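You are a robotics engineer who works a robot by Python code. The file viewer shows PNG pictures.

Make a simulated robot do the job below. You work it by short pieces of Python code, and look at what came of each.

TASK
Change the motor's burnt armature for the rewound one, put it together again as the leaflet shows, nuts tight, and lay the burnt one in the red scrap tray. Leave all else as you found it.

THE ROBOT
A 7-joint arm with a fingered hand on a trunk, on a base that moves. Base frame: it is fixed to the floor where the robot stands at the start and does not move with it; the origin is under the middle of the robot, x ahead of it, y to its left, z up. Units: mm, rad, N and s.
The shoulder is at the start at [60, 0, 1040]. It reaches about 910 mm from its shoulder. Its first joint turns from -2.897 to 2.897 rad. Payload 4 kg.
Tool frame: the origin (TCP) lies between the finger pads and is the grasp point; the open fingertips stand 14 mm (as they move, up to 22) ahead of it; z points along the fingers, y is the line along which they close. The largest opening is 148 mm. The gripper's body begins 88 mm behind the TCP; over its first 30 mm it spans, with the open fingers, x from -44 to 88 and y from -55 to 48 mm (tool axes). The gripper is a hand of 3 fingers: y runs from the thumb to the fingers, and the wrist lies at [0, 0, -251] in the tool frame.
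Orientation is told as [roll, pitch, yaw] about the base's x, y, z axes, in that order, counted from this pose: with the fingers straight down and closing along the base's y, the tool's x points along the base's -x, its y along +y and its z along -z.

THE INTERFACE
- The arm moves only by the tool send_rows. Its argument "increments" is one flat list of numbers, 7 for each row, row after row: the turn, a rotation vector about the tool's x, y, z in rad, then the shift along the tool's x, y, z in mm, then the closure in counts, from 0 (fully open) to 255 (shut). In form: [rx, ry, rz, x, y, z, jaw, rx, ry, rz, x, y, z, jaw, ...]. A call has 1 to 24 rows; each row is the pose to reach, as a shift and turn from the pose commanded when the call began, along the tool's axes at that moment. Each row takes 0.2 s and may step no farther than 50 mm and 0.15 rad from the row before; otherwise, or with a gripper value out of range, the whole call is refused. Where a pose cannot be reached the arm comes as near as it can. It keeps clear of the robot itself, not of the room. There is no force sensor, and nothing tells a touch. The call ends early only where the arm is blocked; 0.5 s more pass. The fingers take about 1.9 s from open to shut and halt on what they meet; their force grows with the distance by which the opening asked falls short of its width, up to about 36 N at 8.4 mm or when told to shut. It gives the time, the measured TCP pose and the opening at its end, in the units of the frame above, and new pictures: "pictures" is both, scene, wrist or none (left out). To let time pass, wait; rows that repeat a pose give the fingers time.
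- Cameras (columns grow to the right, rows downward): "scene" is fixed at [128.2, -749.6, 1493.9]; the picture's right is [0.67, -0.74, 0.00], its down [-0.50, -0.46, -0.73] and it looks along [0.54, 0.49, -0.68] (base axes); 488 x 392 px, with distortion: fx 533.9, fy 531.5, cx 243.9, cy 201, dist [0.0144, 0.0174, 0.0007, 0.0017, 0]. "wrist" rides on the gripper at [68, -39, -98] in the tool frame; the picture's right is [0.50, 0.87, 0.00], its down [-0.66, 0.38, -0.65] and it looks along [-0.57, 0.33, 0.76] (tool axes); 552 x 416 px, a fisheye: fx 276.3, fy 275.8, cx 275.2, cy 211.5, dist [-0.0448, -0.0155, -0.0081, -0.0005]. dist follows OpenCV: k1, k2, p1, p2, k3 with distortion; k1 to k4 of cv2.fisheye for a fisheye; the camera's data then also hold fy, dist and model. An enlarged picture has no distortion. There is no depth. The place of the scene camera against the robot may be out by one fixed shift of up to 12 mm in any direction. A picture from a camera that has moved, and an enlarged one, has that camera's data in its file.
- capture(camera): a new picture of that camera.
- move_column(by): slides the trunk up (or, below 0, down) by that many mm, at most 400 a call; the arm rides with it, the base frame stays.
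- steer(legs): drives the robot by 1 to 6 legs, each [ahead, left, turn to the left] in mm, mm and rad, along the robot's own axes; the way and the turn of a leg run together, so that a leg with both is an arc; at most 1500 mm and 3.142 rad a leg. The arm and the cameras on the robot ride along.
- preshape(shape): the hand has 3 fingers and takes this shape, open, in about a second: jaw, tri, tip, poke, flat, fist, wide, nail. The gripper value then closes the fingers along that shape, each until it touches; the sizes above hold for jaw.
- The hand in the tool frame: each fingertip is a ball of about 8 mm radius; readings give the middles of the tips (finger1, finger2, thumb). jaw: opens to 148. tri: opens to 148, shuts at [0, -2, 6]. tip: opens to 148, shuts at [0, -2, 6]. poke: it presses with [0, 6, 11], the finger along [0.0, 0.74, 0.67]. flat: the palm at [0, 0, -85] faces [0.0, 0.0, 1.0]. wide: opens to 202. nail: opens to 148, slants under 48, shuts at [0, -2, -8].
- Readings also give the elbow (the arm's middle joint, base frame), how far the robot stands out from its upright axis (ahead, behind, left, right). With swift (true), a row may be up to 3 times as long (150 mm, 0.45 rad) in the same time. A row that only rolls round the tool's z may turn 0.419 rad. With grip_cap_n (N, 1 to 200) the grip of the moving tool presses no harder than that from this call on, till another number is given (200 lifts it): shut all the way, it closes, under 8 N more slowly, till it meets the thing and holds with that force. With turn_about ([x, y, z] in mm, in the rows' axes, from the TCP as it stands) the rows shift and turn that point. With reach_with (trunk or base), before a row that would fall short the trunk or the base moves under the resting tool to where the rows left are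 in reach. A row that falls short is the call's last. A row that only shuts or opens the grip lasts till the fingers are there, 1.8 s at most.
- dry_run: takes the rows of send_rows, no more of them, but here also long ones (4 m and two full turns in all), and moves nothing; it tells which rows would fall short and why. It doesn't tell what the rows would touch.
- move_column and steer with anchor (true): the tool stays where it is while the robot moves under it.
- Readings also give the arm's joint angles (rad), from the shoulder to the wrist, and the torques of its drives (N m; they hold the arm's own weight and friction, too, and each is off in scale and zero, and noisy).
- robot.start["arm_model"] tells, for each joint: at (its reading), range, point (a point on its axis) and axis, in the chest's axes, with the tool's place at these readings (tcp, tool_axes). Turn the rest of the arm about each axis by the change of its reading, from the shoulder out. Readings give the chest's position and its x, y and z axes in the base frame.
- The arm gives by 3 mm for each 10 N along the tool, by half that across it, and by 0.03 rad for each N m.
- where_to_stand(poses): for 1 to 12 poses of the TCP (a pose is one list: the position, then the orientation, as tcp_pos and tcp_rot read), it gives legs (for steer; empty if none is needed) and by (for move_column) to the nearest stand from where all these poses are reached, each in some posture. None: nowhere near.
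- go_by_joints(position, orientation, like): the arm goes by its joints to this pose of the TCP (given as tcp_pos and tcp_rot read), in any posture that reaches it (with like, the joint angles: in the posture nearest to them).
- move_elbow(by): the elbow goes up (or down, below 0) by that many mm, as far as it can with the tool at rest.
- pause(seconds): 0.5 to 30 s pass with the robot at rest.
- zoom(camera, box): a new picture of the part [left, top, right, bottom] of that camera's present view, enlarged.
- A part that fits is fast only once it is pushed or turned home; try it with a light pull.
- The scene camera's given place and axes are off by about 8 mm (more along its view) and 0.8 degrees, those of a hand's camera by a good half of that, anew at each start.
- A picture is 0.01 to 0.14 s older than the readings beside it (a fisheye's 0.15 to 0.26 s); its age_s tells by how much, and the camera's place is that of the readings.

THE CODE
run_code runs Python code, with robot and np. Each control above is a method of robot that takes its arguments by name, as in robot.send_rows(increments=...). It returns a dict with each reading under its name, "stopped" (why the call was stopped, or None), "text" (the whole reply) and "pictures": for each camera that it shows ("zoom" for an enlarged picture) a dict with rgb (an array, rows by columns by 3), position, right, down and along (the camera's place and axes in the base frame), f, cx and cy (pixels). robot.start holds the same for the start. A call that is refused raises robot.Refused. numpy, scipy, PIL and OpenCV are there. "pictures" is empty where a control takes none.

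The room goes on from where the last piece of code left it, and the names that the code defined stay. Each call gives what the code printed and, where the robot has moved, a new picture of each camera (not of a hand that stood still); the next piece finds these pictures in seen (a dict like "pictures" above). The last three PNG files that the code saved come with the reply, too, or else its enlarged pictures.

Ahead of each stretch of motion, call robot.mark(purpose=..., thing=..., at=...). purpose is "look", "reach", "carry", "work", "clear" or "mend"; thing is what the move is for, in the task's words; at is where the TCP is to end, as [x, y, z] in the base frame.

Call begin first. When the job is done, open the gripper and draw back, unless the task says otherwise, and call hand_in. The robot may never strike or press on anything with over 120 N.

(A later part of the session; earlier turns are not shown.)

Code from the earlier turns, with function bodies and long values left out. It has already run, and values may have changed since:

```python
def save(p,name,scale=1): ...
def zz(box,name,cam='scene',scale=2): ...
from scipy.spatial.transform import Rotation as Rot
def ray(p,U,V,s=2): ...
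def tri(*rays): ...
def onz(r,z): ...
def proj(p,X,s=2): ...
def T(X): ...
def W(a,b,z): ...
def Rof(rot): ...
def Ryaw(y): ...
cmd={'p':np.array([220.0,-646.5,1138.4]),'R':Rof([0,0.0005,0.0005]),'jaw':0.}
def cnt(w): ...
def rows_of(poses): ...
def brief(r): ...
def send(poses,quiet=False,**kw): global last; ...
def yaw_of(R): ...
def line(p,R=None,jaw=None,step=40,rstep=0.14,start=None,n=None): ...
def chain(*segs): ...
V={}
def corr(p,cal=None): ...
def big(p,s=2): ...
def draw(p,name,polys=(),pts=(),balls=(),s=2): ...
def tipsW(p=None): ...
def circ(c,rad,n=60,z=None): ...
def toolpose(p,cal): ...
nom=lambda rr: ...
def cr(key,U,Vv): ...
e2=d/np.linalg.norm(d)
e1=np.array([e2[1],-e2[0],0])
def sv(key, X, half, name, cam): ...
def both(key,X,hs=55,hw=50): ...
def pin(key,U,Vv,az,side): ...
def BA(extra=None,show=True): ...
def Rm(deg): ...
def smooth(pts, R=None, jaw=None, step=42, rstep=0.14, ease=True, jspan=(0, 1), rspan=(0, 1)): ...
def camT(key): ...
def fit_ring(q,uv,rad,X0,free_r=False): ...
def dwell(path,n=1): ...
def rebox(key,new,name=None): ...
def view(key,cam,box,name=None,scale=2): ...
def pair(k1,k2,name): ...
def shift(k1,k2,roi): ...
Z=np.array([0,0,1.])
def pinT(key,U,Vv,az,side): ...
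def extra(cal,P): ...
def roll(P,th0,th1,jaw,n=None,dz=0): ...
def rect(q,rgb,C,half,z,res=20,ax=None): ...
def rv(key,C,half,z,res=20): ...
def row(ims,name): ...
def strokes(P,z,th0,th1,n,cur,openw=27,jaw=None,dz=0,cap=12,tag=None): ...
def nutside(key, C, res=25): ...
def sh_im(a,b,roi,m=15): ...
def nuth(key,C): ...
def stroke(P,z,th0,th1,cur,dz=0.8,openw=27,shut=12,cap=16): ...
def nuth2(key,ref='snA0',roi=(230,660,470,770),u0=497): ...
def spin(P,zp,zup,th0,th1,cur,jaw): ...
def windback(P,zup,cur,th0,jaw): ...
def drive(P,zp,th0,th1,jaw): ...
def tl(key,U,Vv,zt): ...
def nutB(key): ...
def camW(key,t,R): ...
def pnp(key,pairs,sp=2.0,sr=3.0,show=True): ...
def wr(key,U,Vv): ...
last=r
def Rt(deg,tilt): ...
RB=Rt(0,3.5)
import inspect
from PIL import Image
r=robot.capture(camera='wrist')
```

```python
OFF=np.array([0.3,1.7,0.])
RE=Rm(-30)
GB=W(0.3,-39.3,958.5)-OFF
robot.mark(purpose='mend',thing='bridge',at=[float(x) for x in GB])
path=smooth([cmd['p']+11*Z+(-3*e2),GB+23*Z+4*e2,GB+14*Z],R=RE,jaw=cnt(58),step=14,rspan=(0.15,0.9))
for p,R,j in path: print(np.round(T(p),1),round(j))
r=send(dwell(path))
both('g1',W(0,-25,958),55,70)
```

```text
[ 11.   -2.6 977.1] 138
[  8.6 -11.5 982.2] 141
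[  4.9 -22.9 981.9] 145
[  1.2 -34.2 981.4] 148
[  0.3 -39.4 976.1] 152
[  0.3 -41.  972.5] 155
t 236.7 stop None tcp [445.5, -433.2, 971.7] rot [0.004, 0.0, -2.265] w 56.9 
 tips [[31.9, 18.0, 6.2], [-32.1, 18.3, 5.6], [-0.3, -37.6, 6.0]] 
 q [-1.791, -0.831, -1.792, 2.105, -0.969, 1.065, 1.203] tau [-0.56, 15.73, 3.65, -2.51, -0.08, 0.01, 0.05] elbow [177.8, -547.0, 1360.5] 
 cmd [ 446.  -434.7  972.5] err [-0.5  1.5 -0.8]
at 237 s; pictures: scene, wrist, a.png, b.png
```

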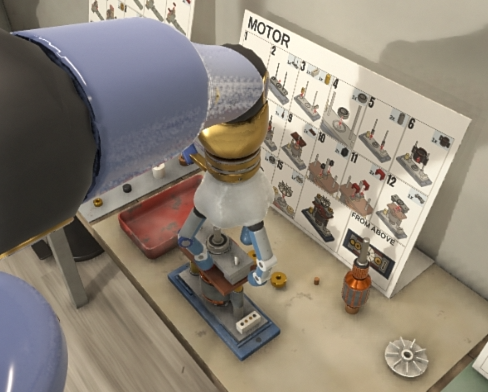

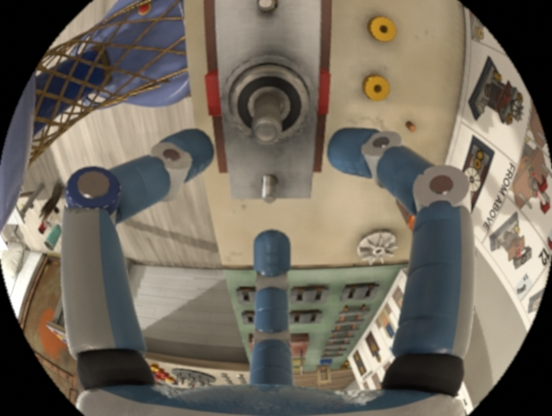

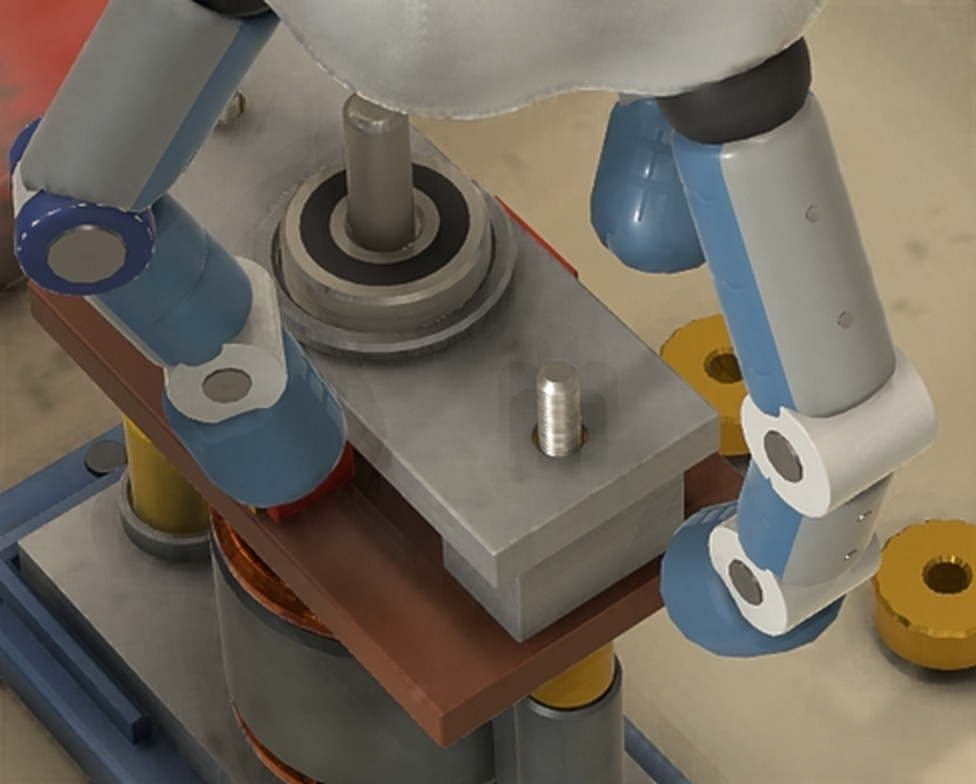

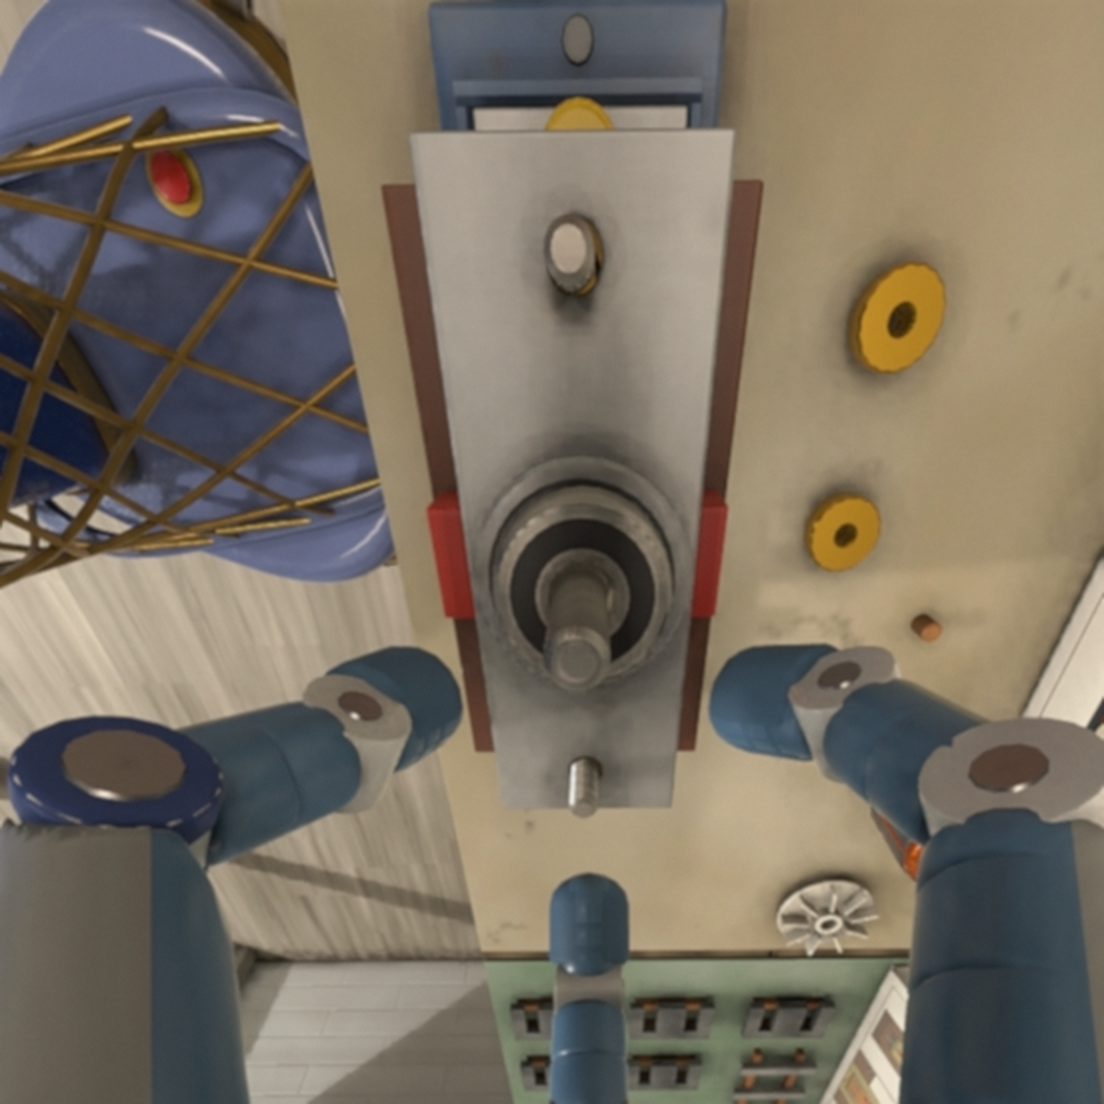

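```python
GB=GB+0.2*e1+0.3*Z
robot.mark(purpose='reach',thing='bridge',at=[float(x) for x in GB])
r=send([(GB+5*Z,RE,cnt(55)),(GB,RE,cnt(52)),(GB,RE,cnt(52))],quiet=True)
r=send([(GB,RE,cnt(5))],grip_cap_n=4)
both('g2',W(0,-25,958),55,70)
```

```text
t 238.4 stop None tcp [445.8, -432.0, 958.1] rot [0.003, 0.0, -2.263] w 36.0 
 tips [[25.8, 15.5, 5.9], [-16.7, 9.7, 6.2], [-0.5, -29.6, 6.1]] 
 q [-1.812, -0.846, -1.831, 2.115, -1.0, 1.037, 1.22] tau [-0.08, 15.84, 3.77, -2.94, -0.32, -0.29, 0.13] elbow [181.3, -552.1, 1354.8] 
 cmd [ 446.2 -434.7  958.8] err [-0.4  2.7 -0.7]
at 238 s; pictures: scene, wrist, a.png, b.png
```

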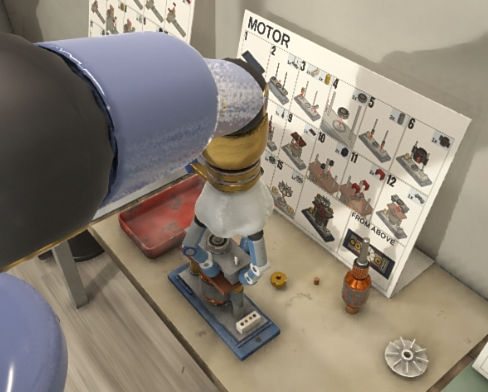

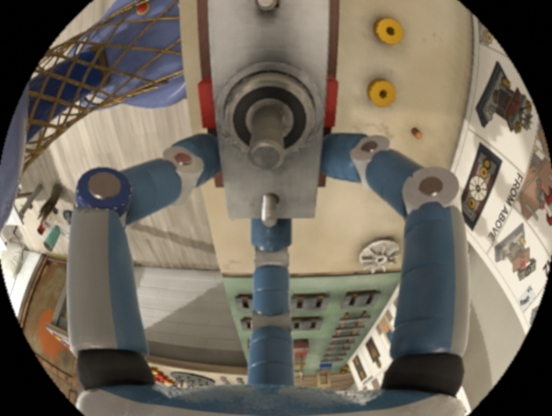

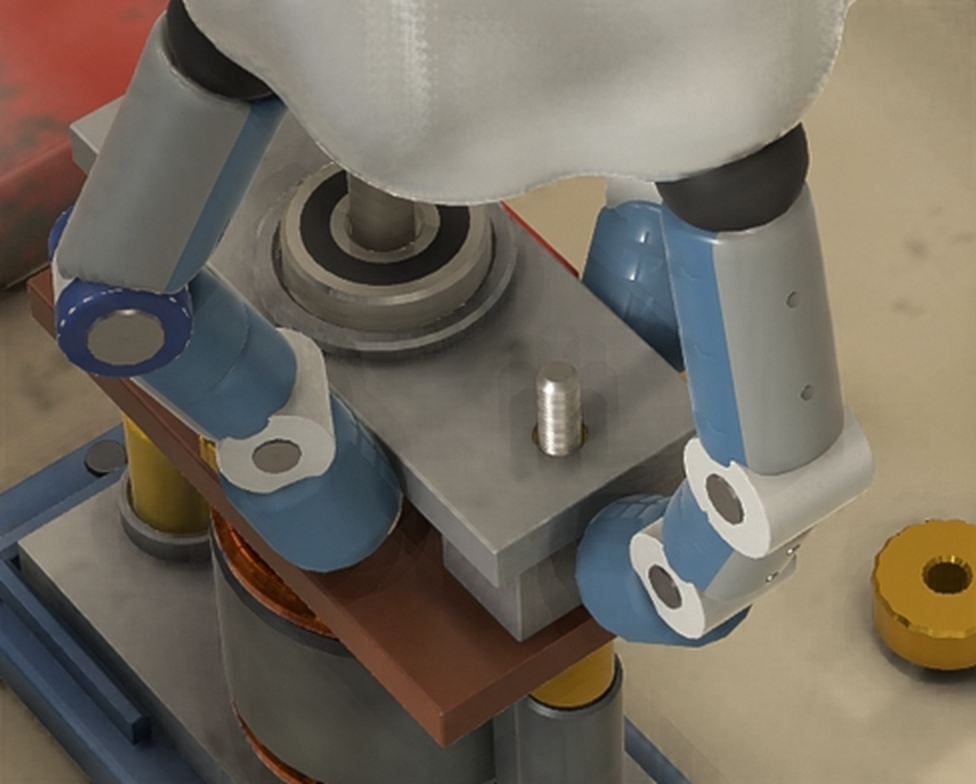

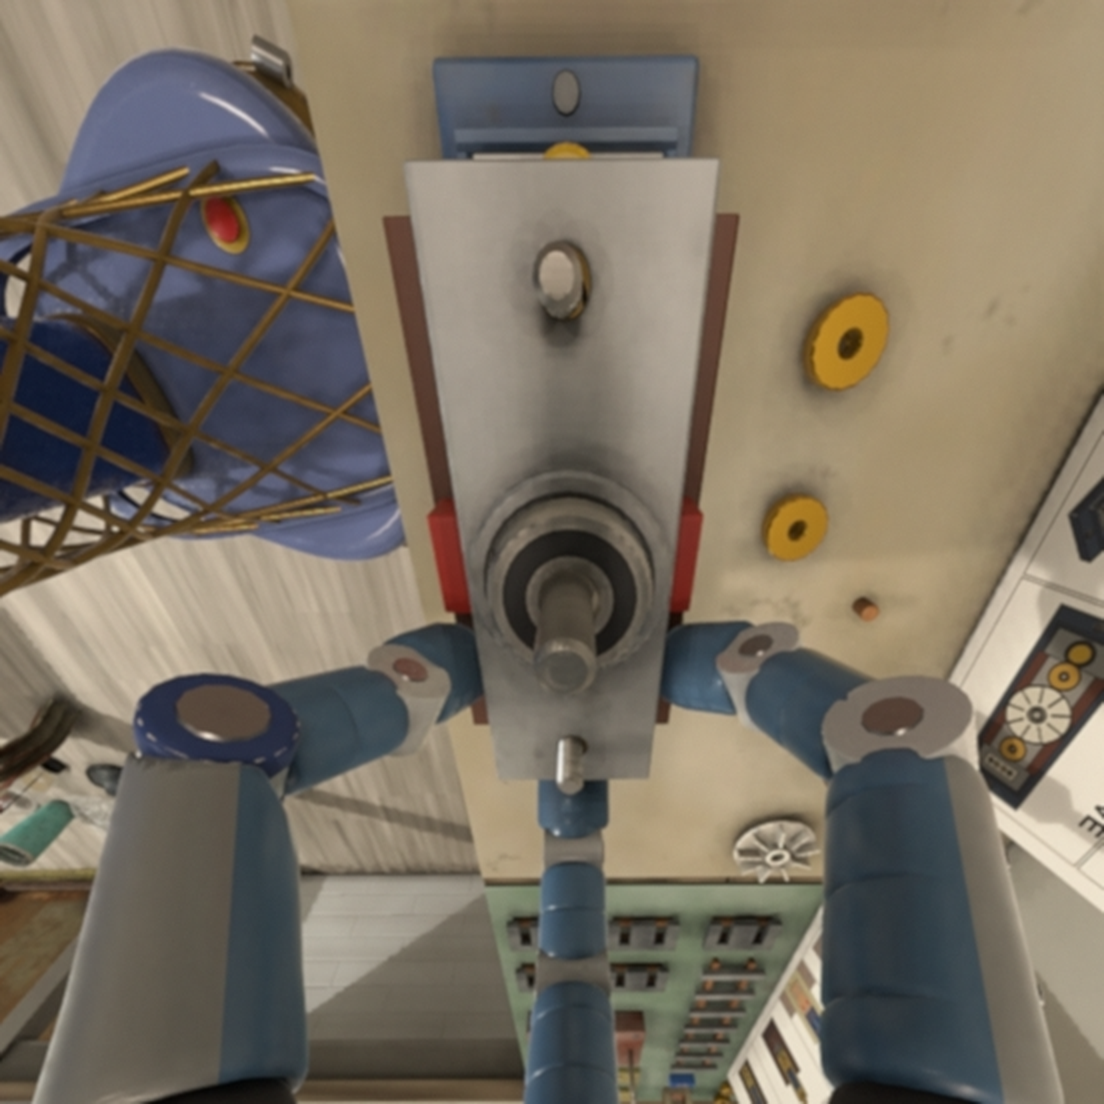

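```python
robot.mark(purpose='carry',thing='bridge',at=[float(x) for x in GB+70*Z])
r=send([(GB,RE,cnt(5)),(GB+2*Z,RE,cnt(5)),(GB+4*Z,RE,cnt(5)),(GB+6*Z,RE,cnt(5)),(GB+6*Z,RE,cnt(5))],grip_cap_n=15)
rebox('sg2','sg3','a.png'); rebox('wg2','wg3','b.png')
```

```text
t 239.6 stop None tcp [446.3, -433.0, 962.9] rot [0.001, -0.004, -2.26] w 33.0 
 tips [[24.1, 16.5, 5.9], [-15.2, 8.6, 3.9], [0.5, -26.1, 6.4]] 
 q [-1.806, -0.838, -1.819, 2.114, -0.988, 1.047, 1.213] tau [-1.75, 15.75, 4.9, -3.36, 0.07, -0.69, 0.15] elbow [179.5, -549.5, 1360.7] 
 cmd [ 446.2 -434.7  964.8] err [ 0.1  1.7 -1.9]
at 240 s; pictures: scene, wrist, a.png, b.png
```

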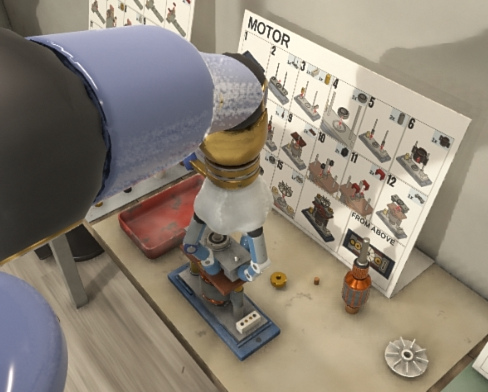

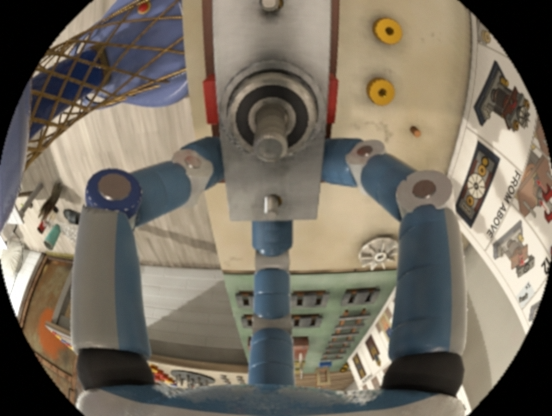

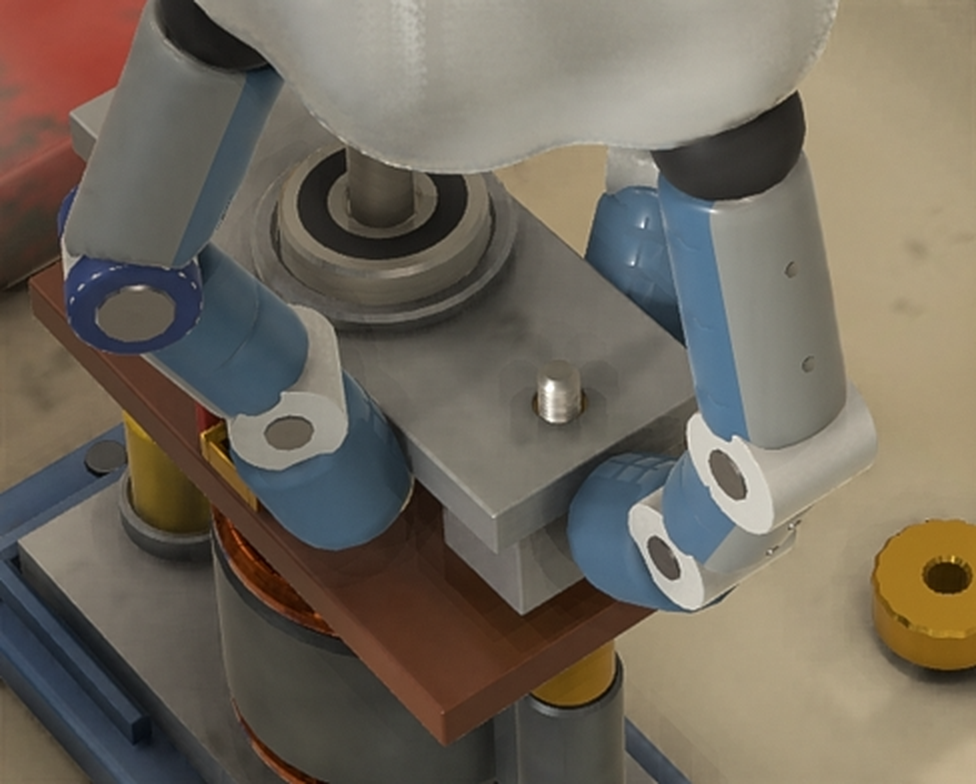

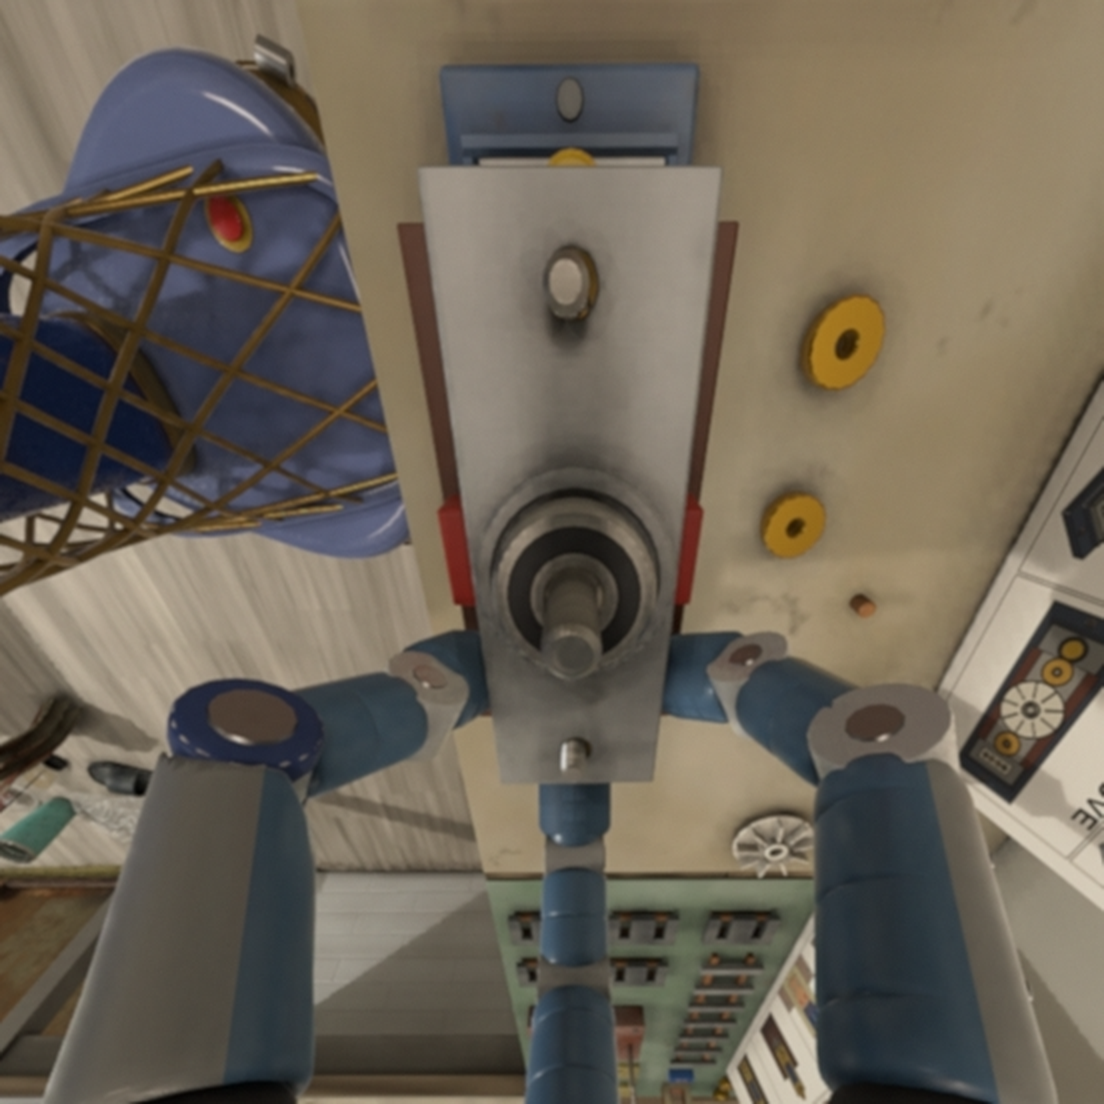

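```python
def dzs(k0,uv0,k1,uv1,z0):
    X=onz(cr(k0,*uv0),z0); q=corr(V[k1]) if 'corrd' not in V[k1] else V[k1]
    o,d=cr(k1,*uv1)
    # closest point on the vertical through X
    A=np.c_[d,-Z]; s=np.linalg.lstsq(A,X-o,rcond=None)[0]
    return T(X),s[1],np.linalg.norm(o+d*s[0]-X-Z*s[1])
print(dzs('sg2',(498,558),'sg3',(496,519),962.3))
print(dzs('sg2',(72,125),'sg3',(71,108),962.3))
```

```text
(array([-19.1, -52.4, 962.3]), np.float64(8.252187096286633), np.float64(0.03846075013210692))
(array([-18.5,  52.1, 962.3]), np.float64(3.5729921271082445), np.float64(0.16172158571029704))
at 240 s; pictures: none, as the robot has not moved
```

```python
tp=np.array(last['fingertips']); P0=cmd['p']+np.array([0,1.8,-1.0]); tw=[P0+cmd['R']@t for t in tp]
print([np.round(T(x),1) for x in tw])
sv('z1',W(-5,-35,958),30,'a.png','scene')
draw(V['z1'],'b.png',balls=[(x,8) for x in tw],pts=tw)
```

```text
[array([ 26.5, -26.6, 957.9]), array([  0. , -56.7, 959.9]), array([-22.2, -25.8, 957.4])]
at 240 s; pictures: a.png, b.png
```

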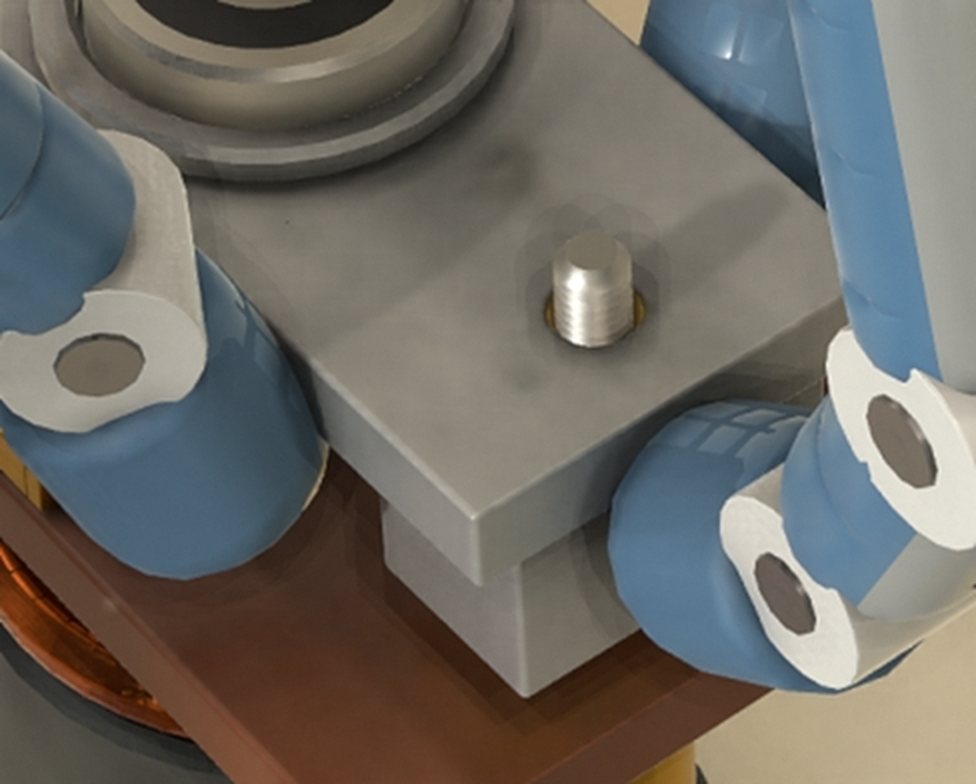

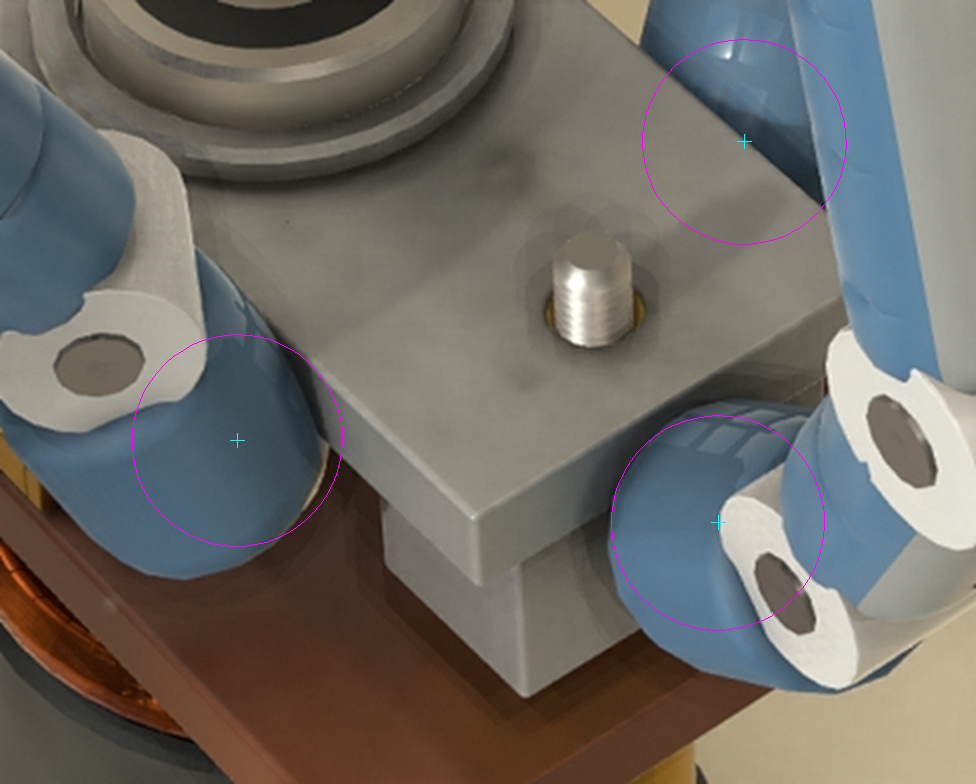

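```python
def Rtb(deg,tb,ta=0): return Rot.from_rotvec(e1*np.radians(tb)+e2*np.radians(ta)).as_matrix()@Rm(deg)
RE2=Rtb(-30,3.0)
path=[(GB+8*Z,Rtb(-30,1.5),cnt(5)),(GB+11*Z,RE2,cnt(5)),(GB+15*Z,RE2,cnt(5)),(GB+19*Z,RE2,cnt(5)),(GB+22*Z,RE2,cnt(5))]
r=send(dwell(path))
view('sg4','scene',V['sg2']['box'],'a.png'); rebox('wg2','wg4','b.png')
```

```text
t 241.2 stop None tcp [446.5, -434.0, 976.0] rot [-0.028, 0.038, -2.265] w 32.3 
 tips [[24.8, 15.2, 7.2], [-13.1, 7.5, 4.8], [0.2, -28.5, 7.2]] 
 q [-1.754, -0.85, -1.77, 2.089, -0.929, 1.072, 1.15] tau [-0.19, 17.82, 6.17, -4.35, 0.0, -0.48, 0.07] elbow [166.5, -558.5, 1356.3] 
 cmd [ 446.2 -434.7  980.8] err [ 0.3  0.7 -4.8]
at 241 s; pictures: scene, wrist, a.png, b.png
```

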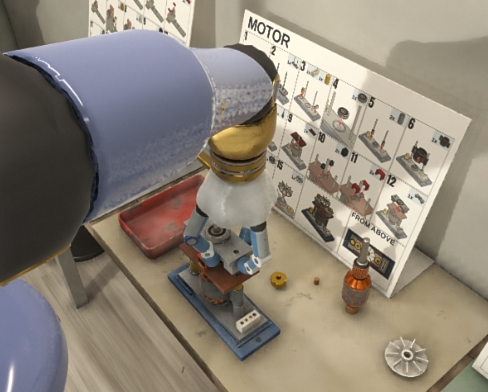

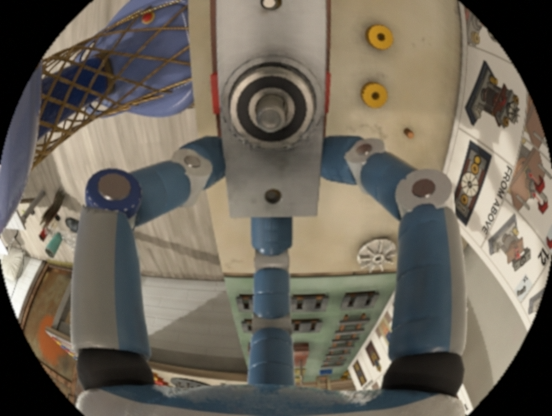

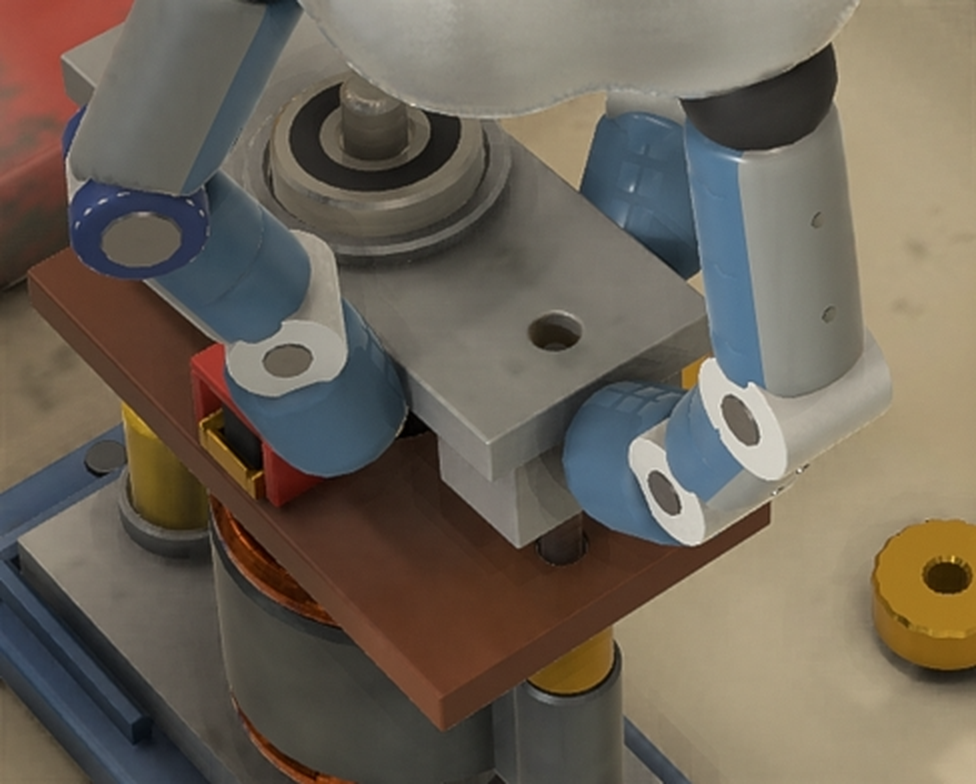

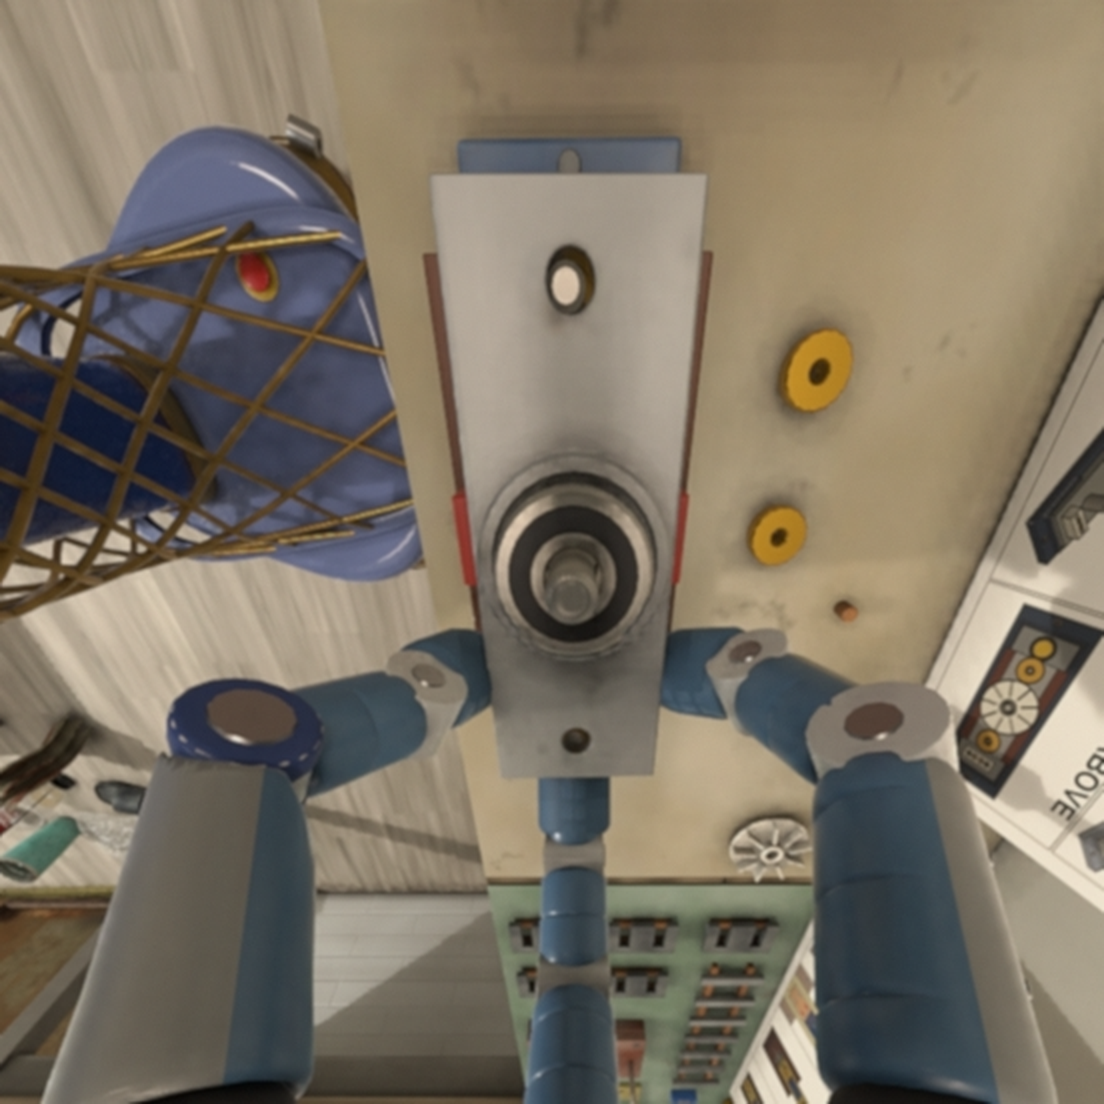

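```python
print(dzs('sg2',(498,558),'sg4',(491,447),962.3))
print(dzs('sg2',(72,125),'sg4',(63,57),962.3))
print('plate near',dzs('sg2',(443,713),'sg4',(442,698),936.5))
print('plate far',dzs('sg2',(30,277),'sg4',(27,271),936.5))
sv('z2',W(0,-30,880),75,'a.png','scene')
```

```text
(array([-19.1, -52.4, 962.3]), np.float64(23.143140251430733), np.float64(0.2808319979706101))
(array([-18.5,  52.1, 962.3]), np.float64(14.281854981574904), np.float64(0.07882106928696453))
plate near (array([-29.5, -52.3, 936.5]), np.float64(3.3648899470863047), np.float64(0.018388444206260183))
plate far (array([-29. ,  51.8, 936.5]), np.float64(1.40573996806953), np.float64(0.32181914938589573))
at 241 s; pictures: a.png
```

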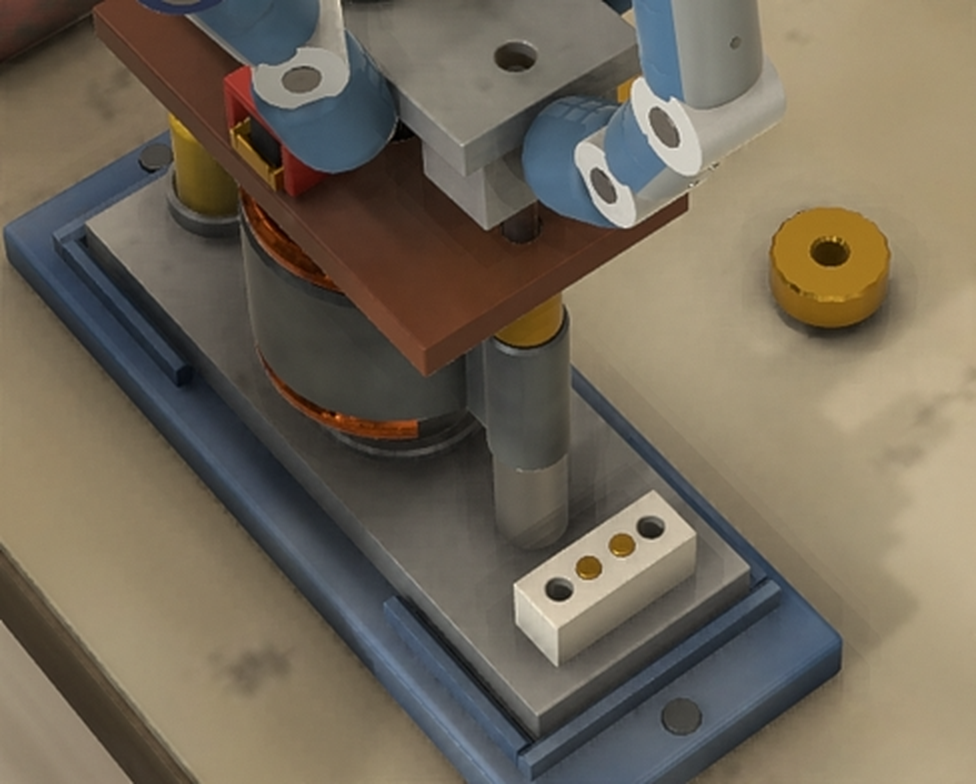

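```python
robot.mark(purpose='mend',thing='bridge',at=[float(x) for x in GB+14*Z])
RE2=Rtb(-30,7.5)
path=[(GB+18*Z,Rtb(-30,4.5),cnt(5)),(GB+15*Z,Rtb(-30,6),cnt(5)),(GB+14*Z,RE2,cnt(5))]
r=send(dwell(path))
view('sg5','scene',V['sg2']['box'],'a.png'); rebox('z2','z3','b.png')
```

```text
t 242.2 stop None tcp [446.2, -435.4, 970.8] rot [-0.065, 0.11, -2.264] w 32.3 
 tips [[24.4, 15.0, 6.7], [-12.8, 6.1, 3.9], [0.7, -27.1, 7.2]] 
 q [-1.71, -0.906, -1.761, 2.082, -0.909, 1.051, 1.094] tau [-1.23, 15.28, 5.15, -2.57, 0.27, -0.73, 0.07] elbow [158.0, -570.8, 1339.0] 
 cmd [ 446.2 -434.7  972.8] err [-0.  -0.7 -2. ]
at 242 s; pictures: scene, wrist, a.png, b.png
```

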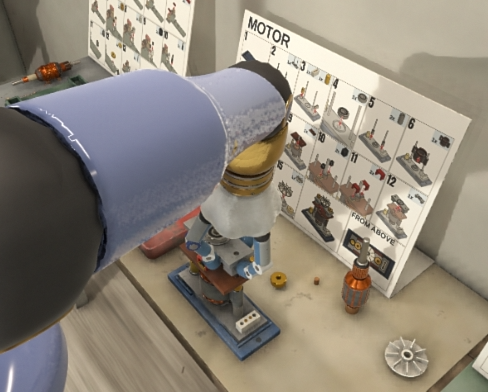

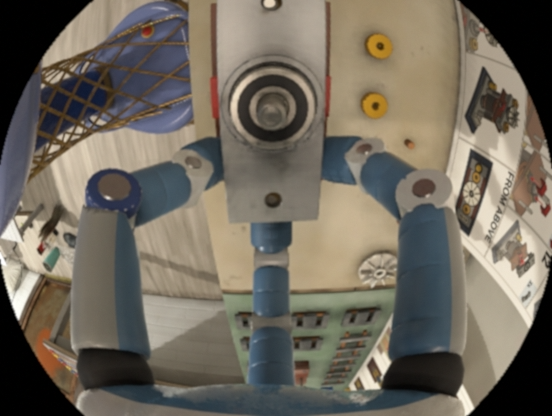

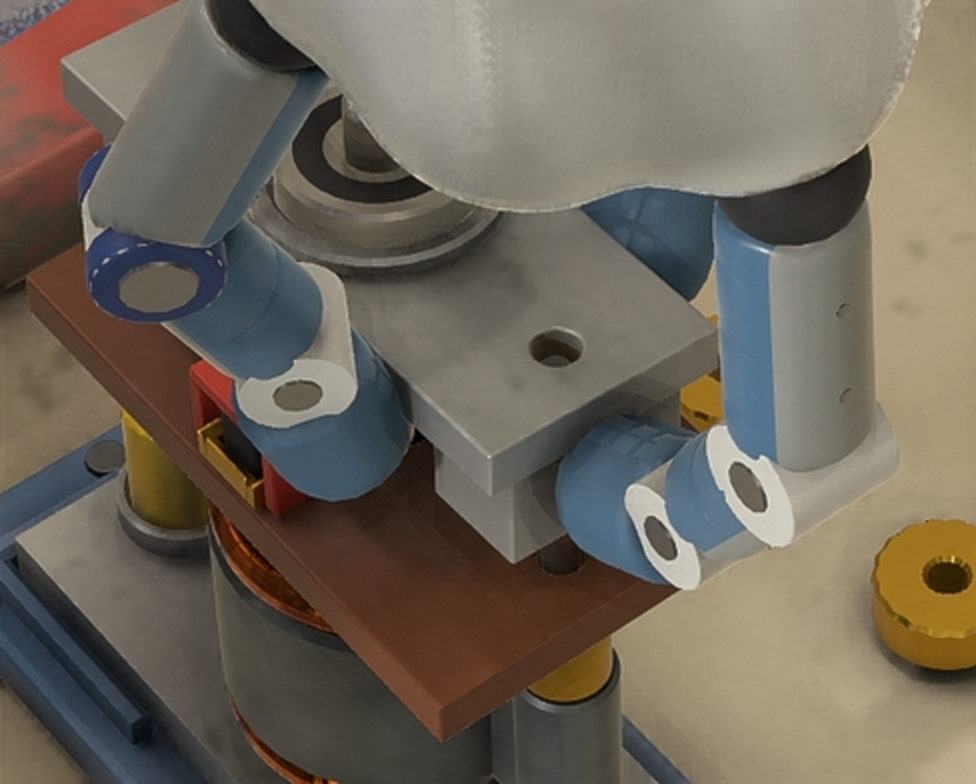

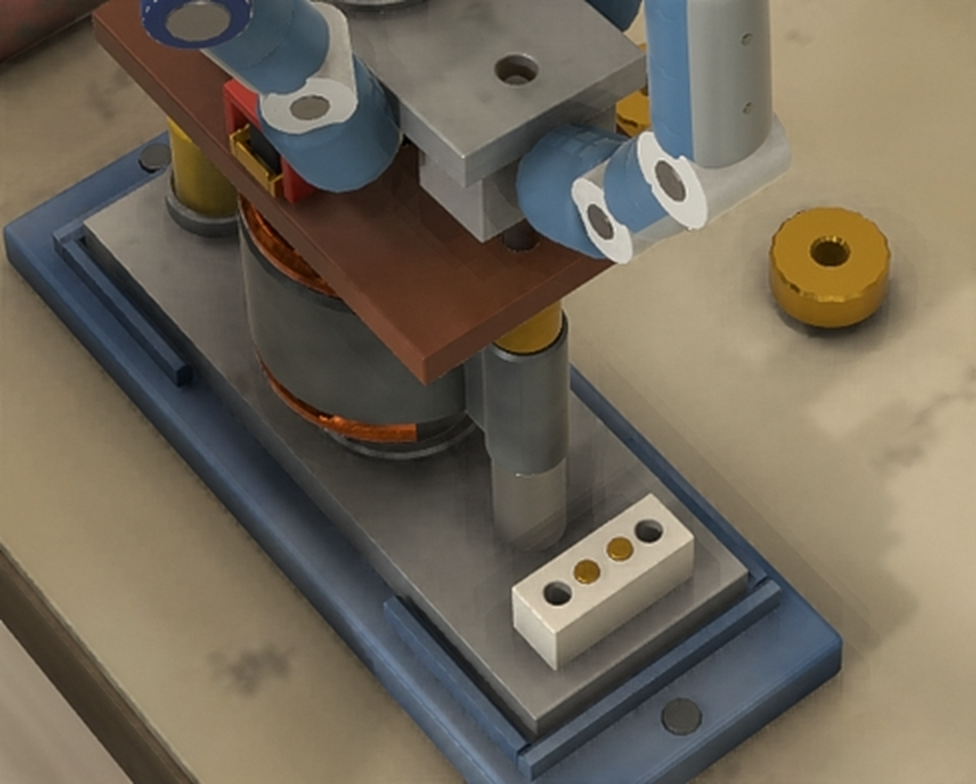

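```python
print(dzs('sg2',(498,558),'sg5',(492,458),962.3))
print(dzs('sg2',(72,125),'sg5',(63,60),962.3))
print('plate near',dzs('sg2',(443,713),'sg5',(441,709),936.5))
print('plate far',dzs('sg2',(30,277),'sg5',(28,276),936.5))
print(shift('z2','z3',(500,480,700,670)), shift('sg2','sg5',(380,660,500,760)), shift('sg2','sg4',(380,660,500,760)), shift('sg2','sg5',(520,640,630,760)), shift('sg2','sg4',(520,640,630,760)), shift('sg2','sg5',(10,500,200,700)))
rebox('wg2','wg5','b.png')
```

```text
(array([-19.1, -52.4, 962.3]), np.float64(20.89515413887776), np.float64(0.2129675727461072))
(array([-18.5,  52.1, 962.3]), np.float64(13.670120519615926), np.float64(0.13253401250596666))
plate near (array([-29.5, -52.3, 936.5]), np.float64(0.9251983972891392), np.float64(0.2437747980985855))
plate far (array([-29. ,  51.8, 936.5]), np.float64(0.28238306653223866), np.float64(0.2753702124027441))
(-1.97, 3.74, 0.991) (-1.87, -5.97, 0.946) (-1.01, -16.55, 0.93) (-2.09, -5.57, 0.961) (-0.87, -13.72, 0.926) (-2.51, -3.45, 0.989)
at 242 s; pictures: b.png
```

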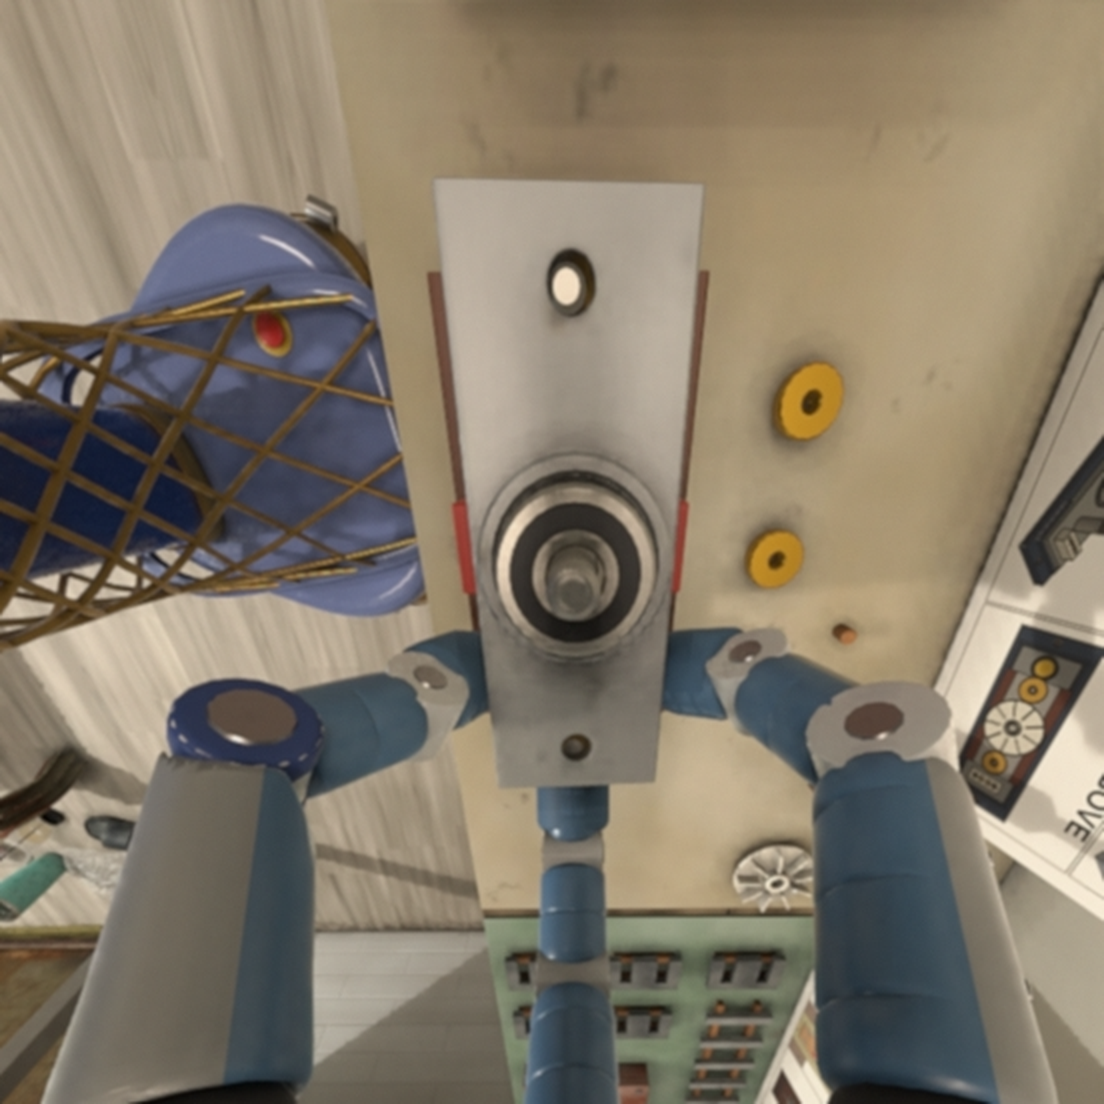

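```python
robot.mark(purpose='mend',thing='bridge',at=[float(x) for x in GB-2*Z])
path=[(GB+dz*Z+0.8*e2,RE2,cnt(5)) for dz in (11,7,3,-1)]
r=send(dwell(path))
view('sg6','scene',V['sg2']['box'],'a.png'); rebox('wg2','wg6','b.png')
print(shift('sg2','sg6',(380,660,500,760)), shift('sg2','sg6',(520,640,630,760)), shift('sg2','sg6',(10,500,200,700)))
```

```text
t 243.4 stop None tcp [446.1, -431.3, 957.8] rot [-0.069, 0.111, -2.266] w 26.9 
 tips [[13.4, 1.8, 1.3], [-10.6, 7.6, 1.9], [0.9, -17.8, 4.0]] 
 q [-1.733, -0.92, -1.798, 2.089, -0.934, 1.025, 1.11] tau [-0.69, 15.32, 4.62, -3.34, -0.23, -0.96, 0.06] elbow [163.1, -572.4, 1336.4] 
 cmd [ 446.3 -433.9  957.8] err [-0.2  2.6  0. ]
(5.07, -14.07, 0.909) (1.39, -11.09, 0.902) (-2.91, -5.54, 0.978)
at 243 s; pictures: scene, wrist, a.png, b.png
```

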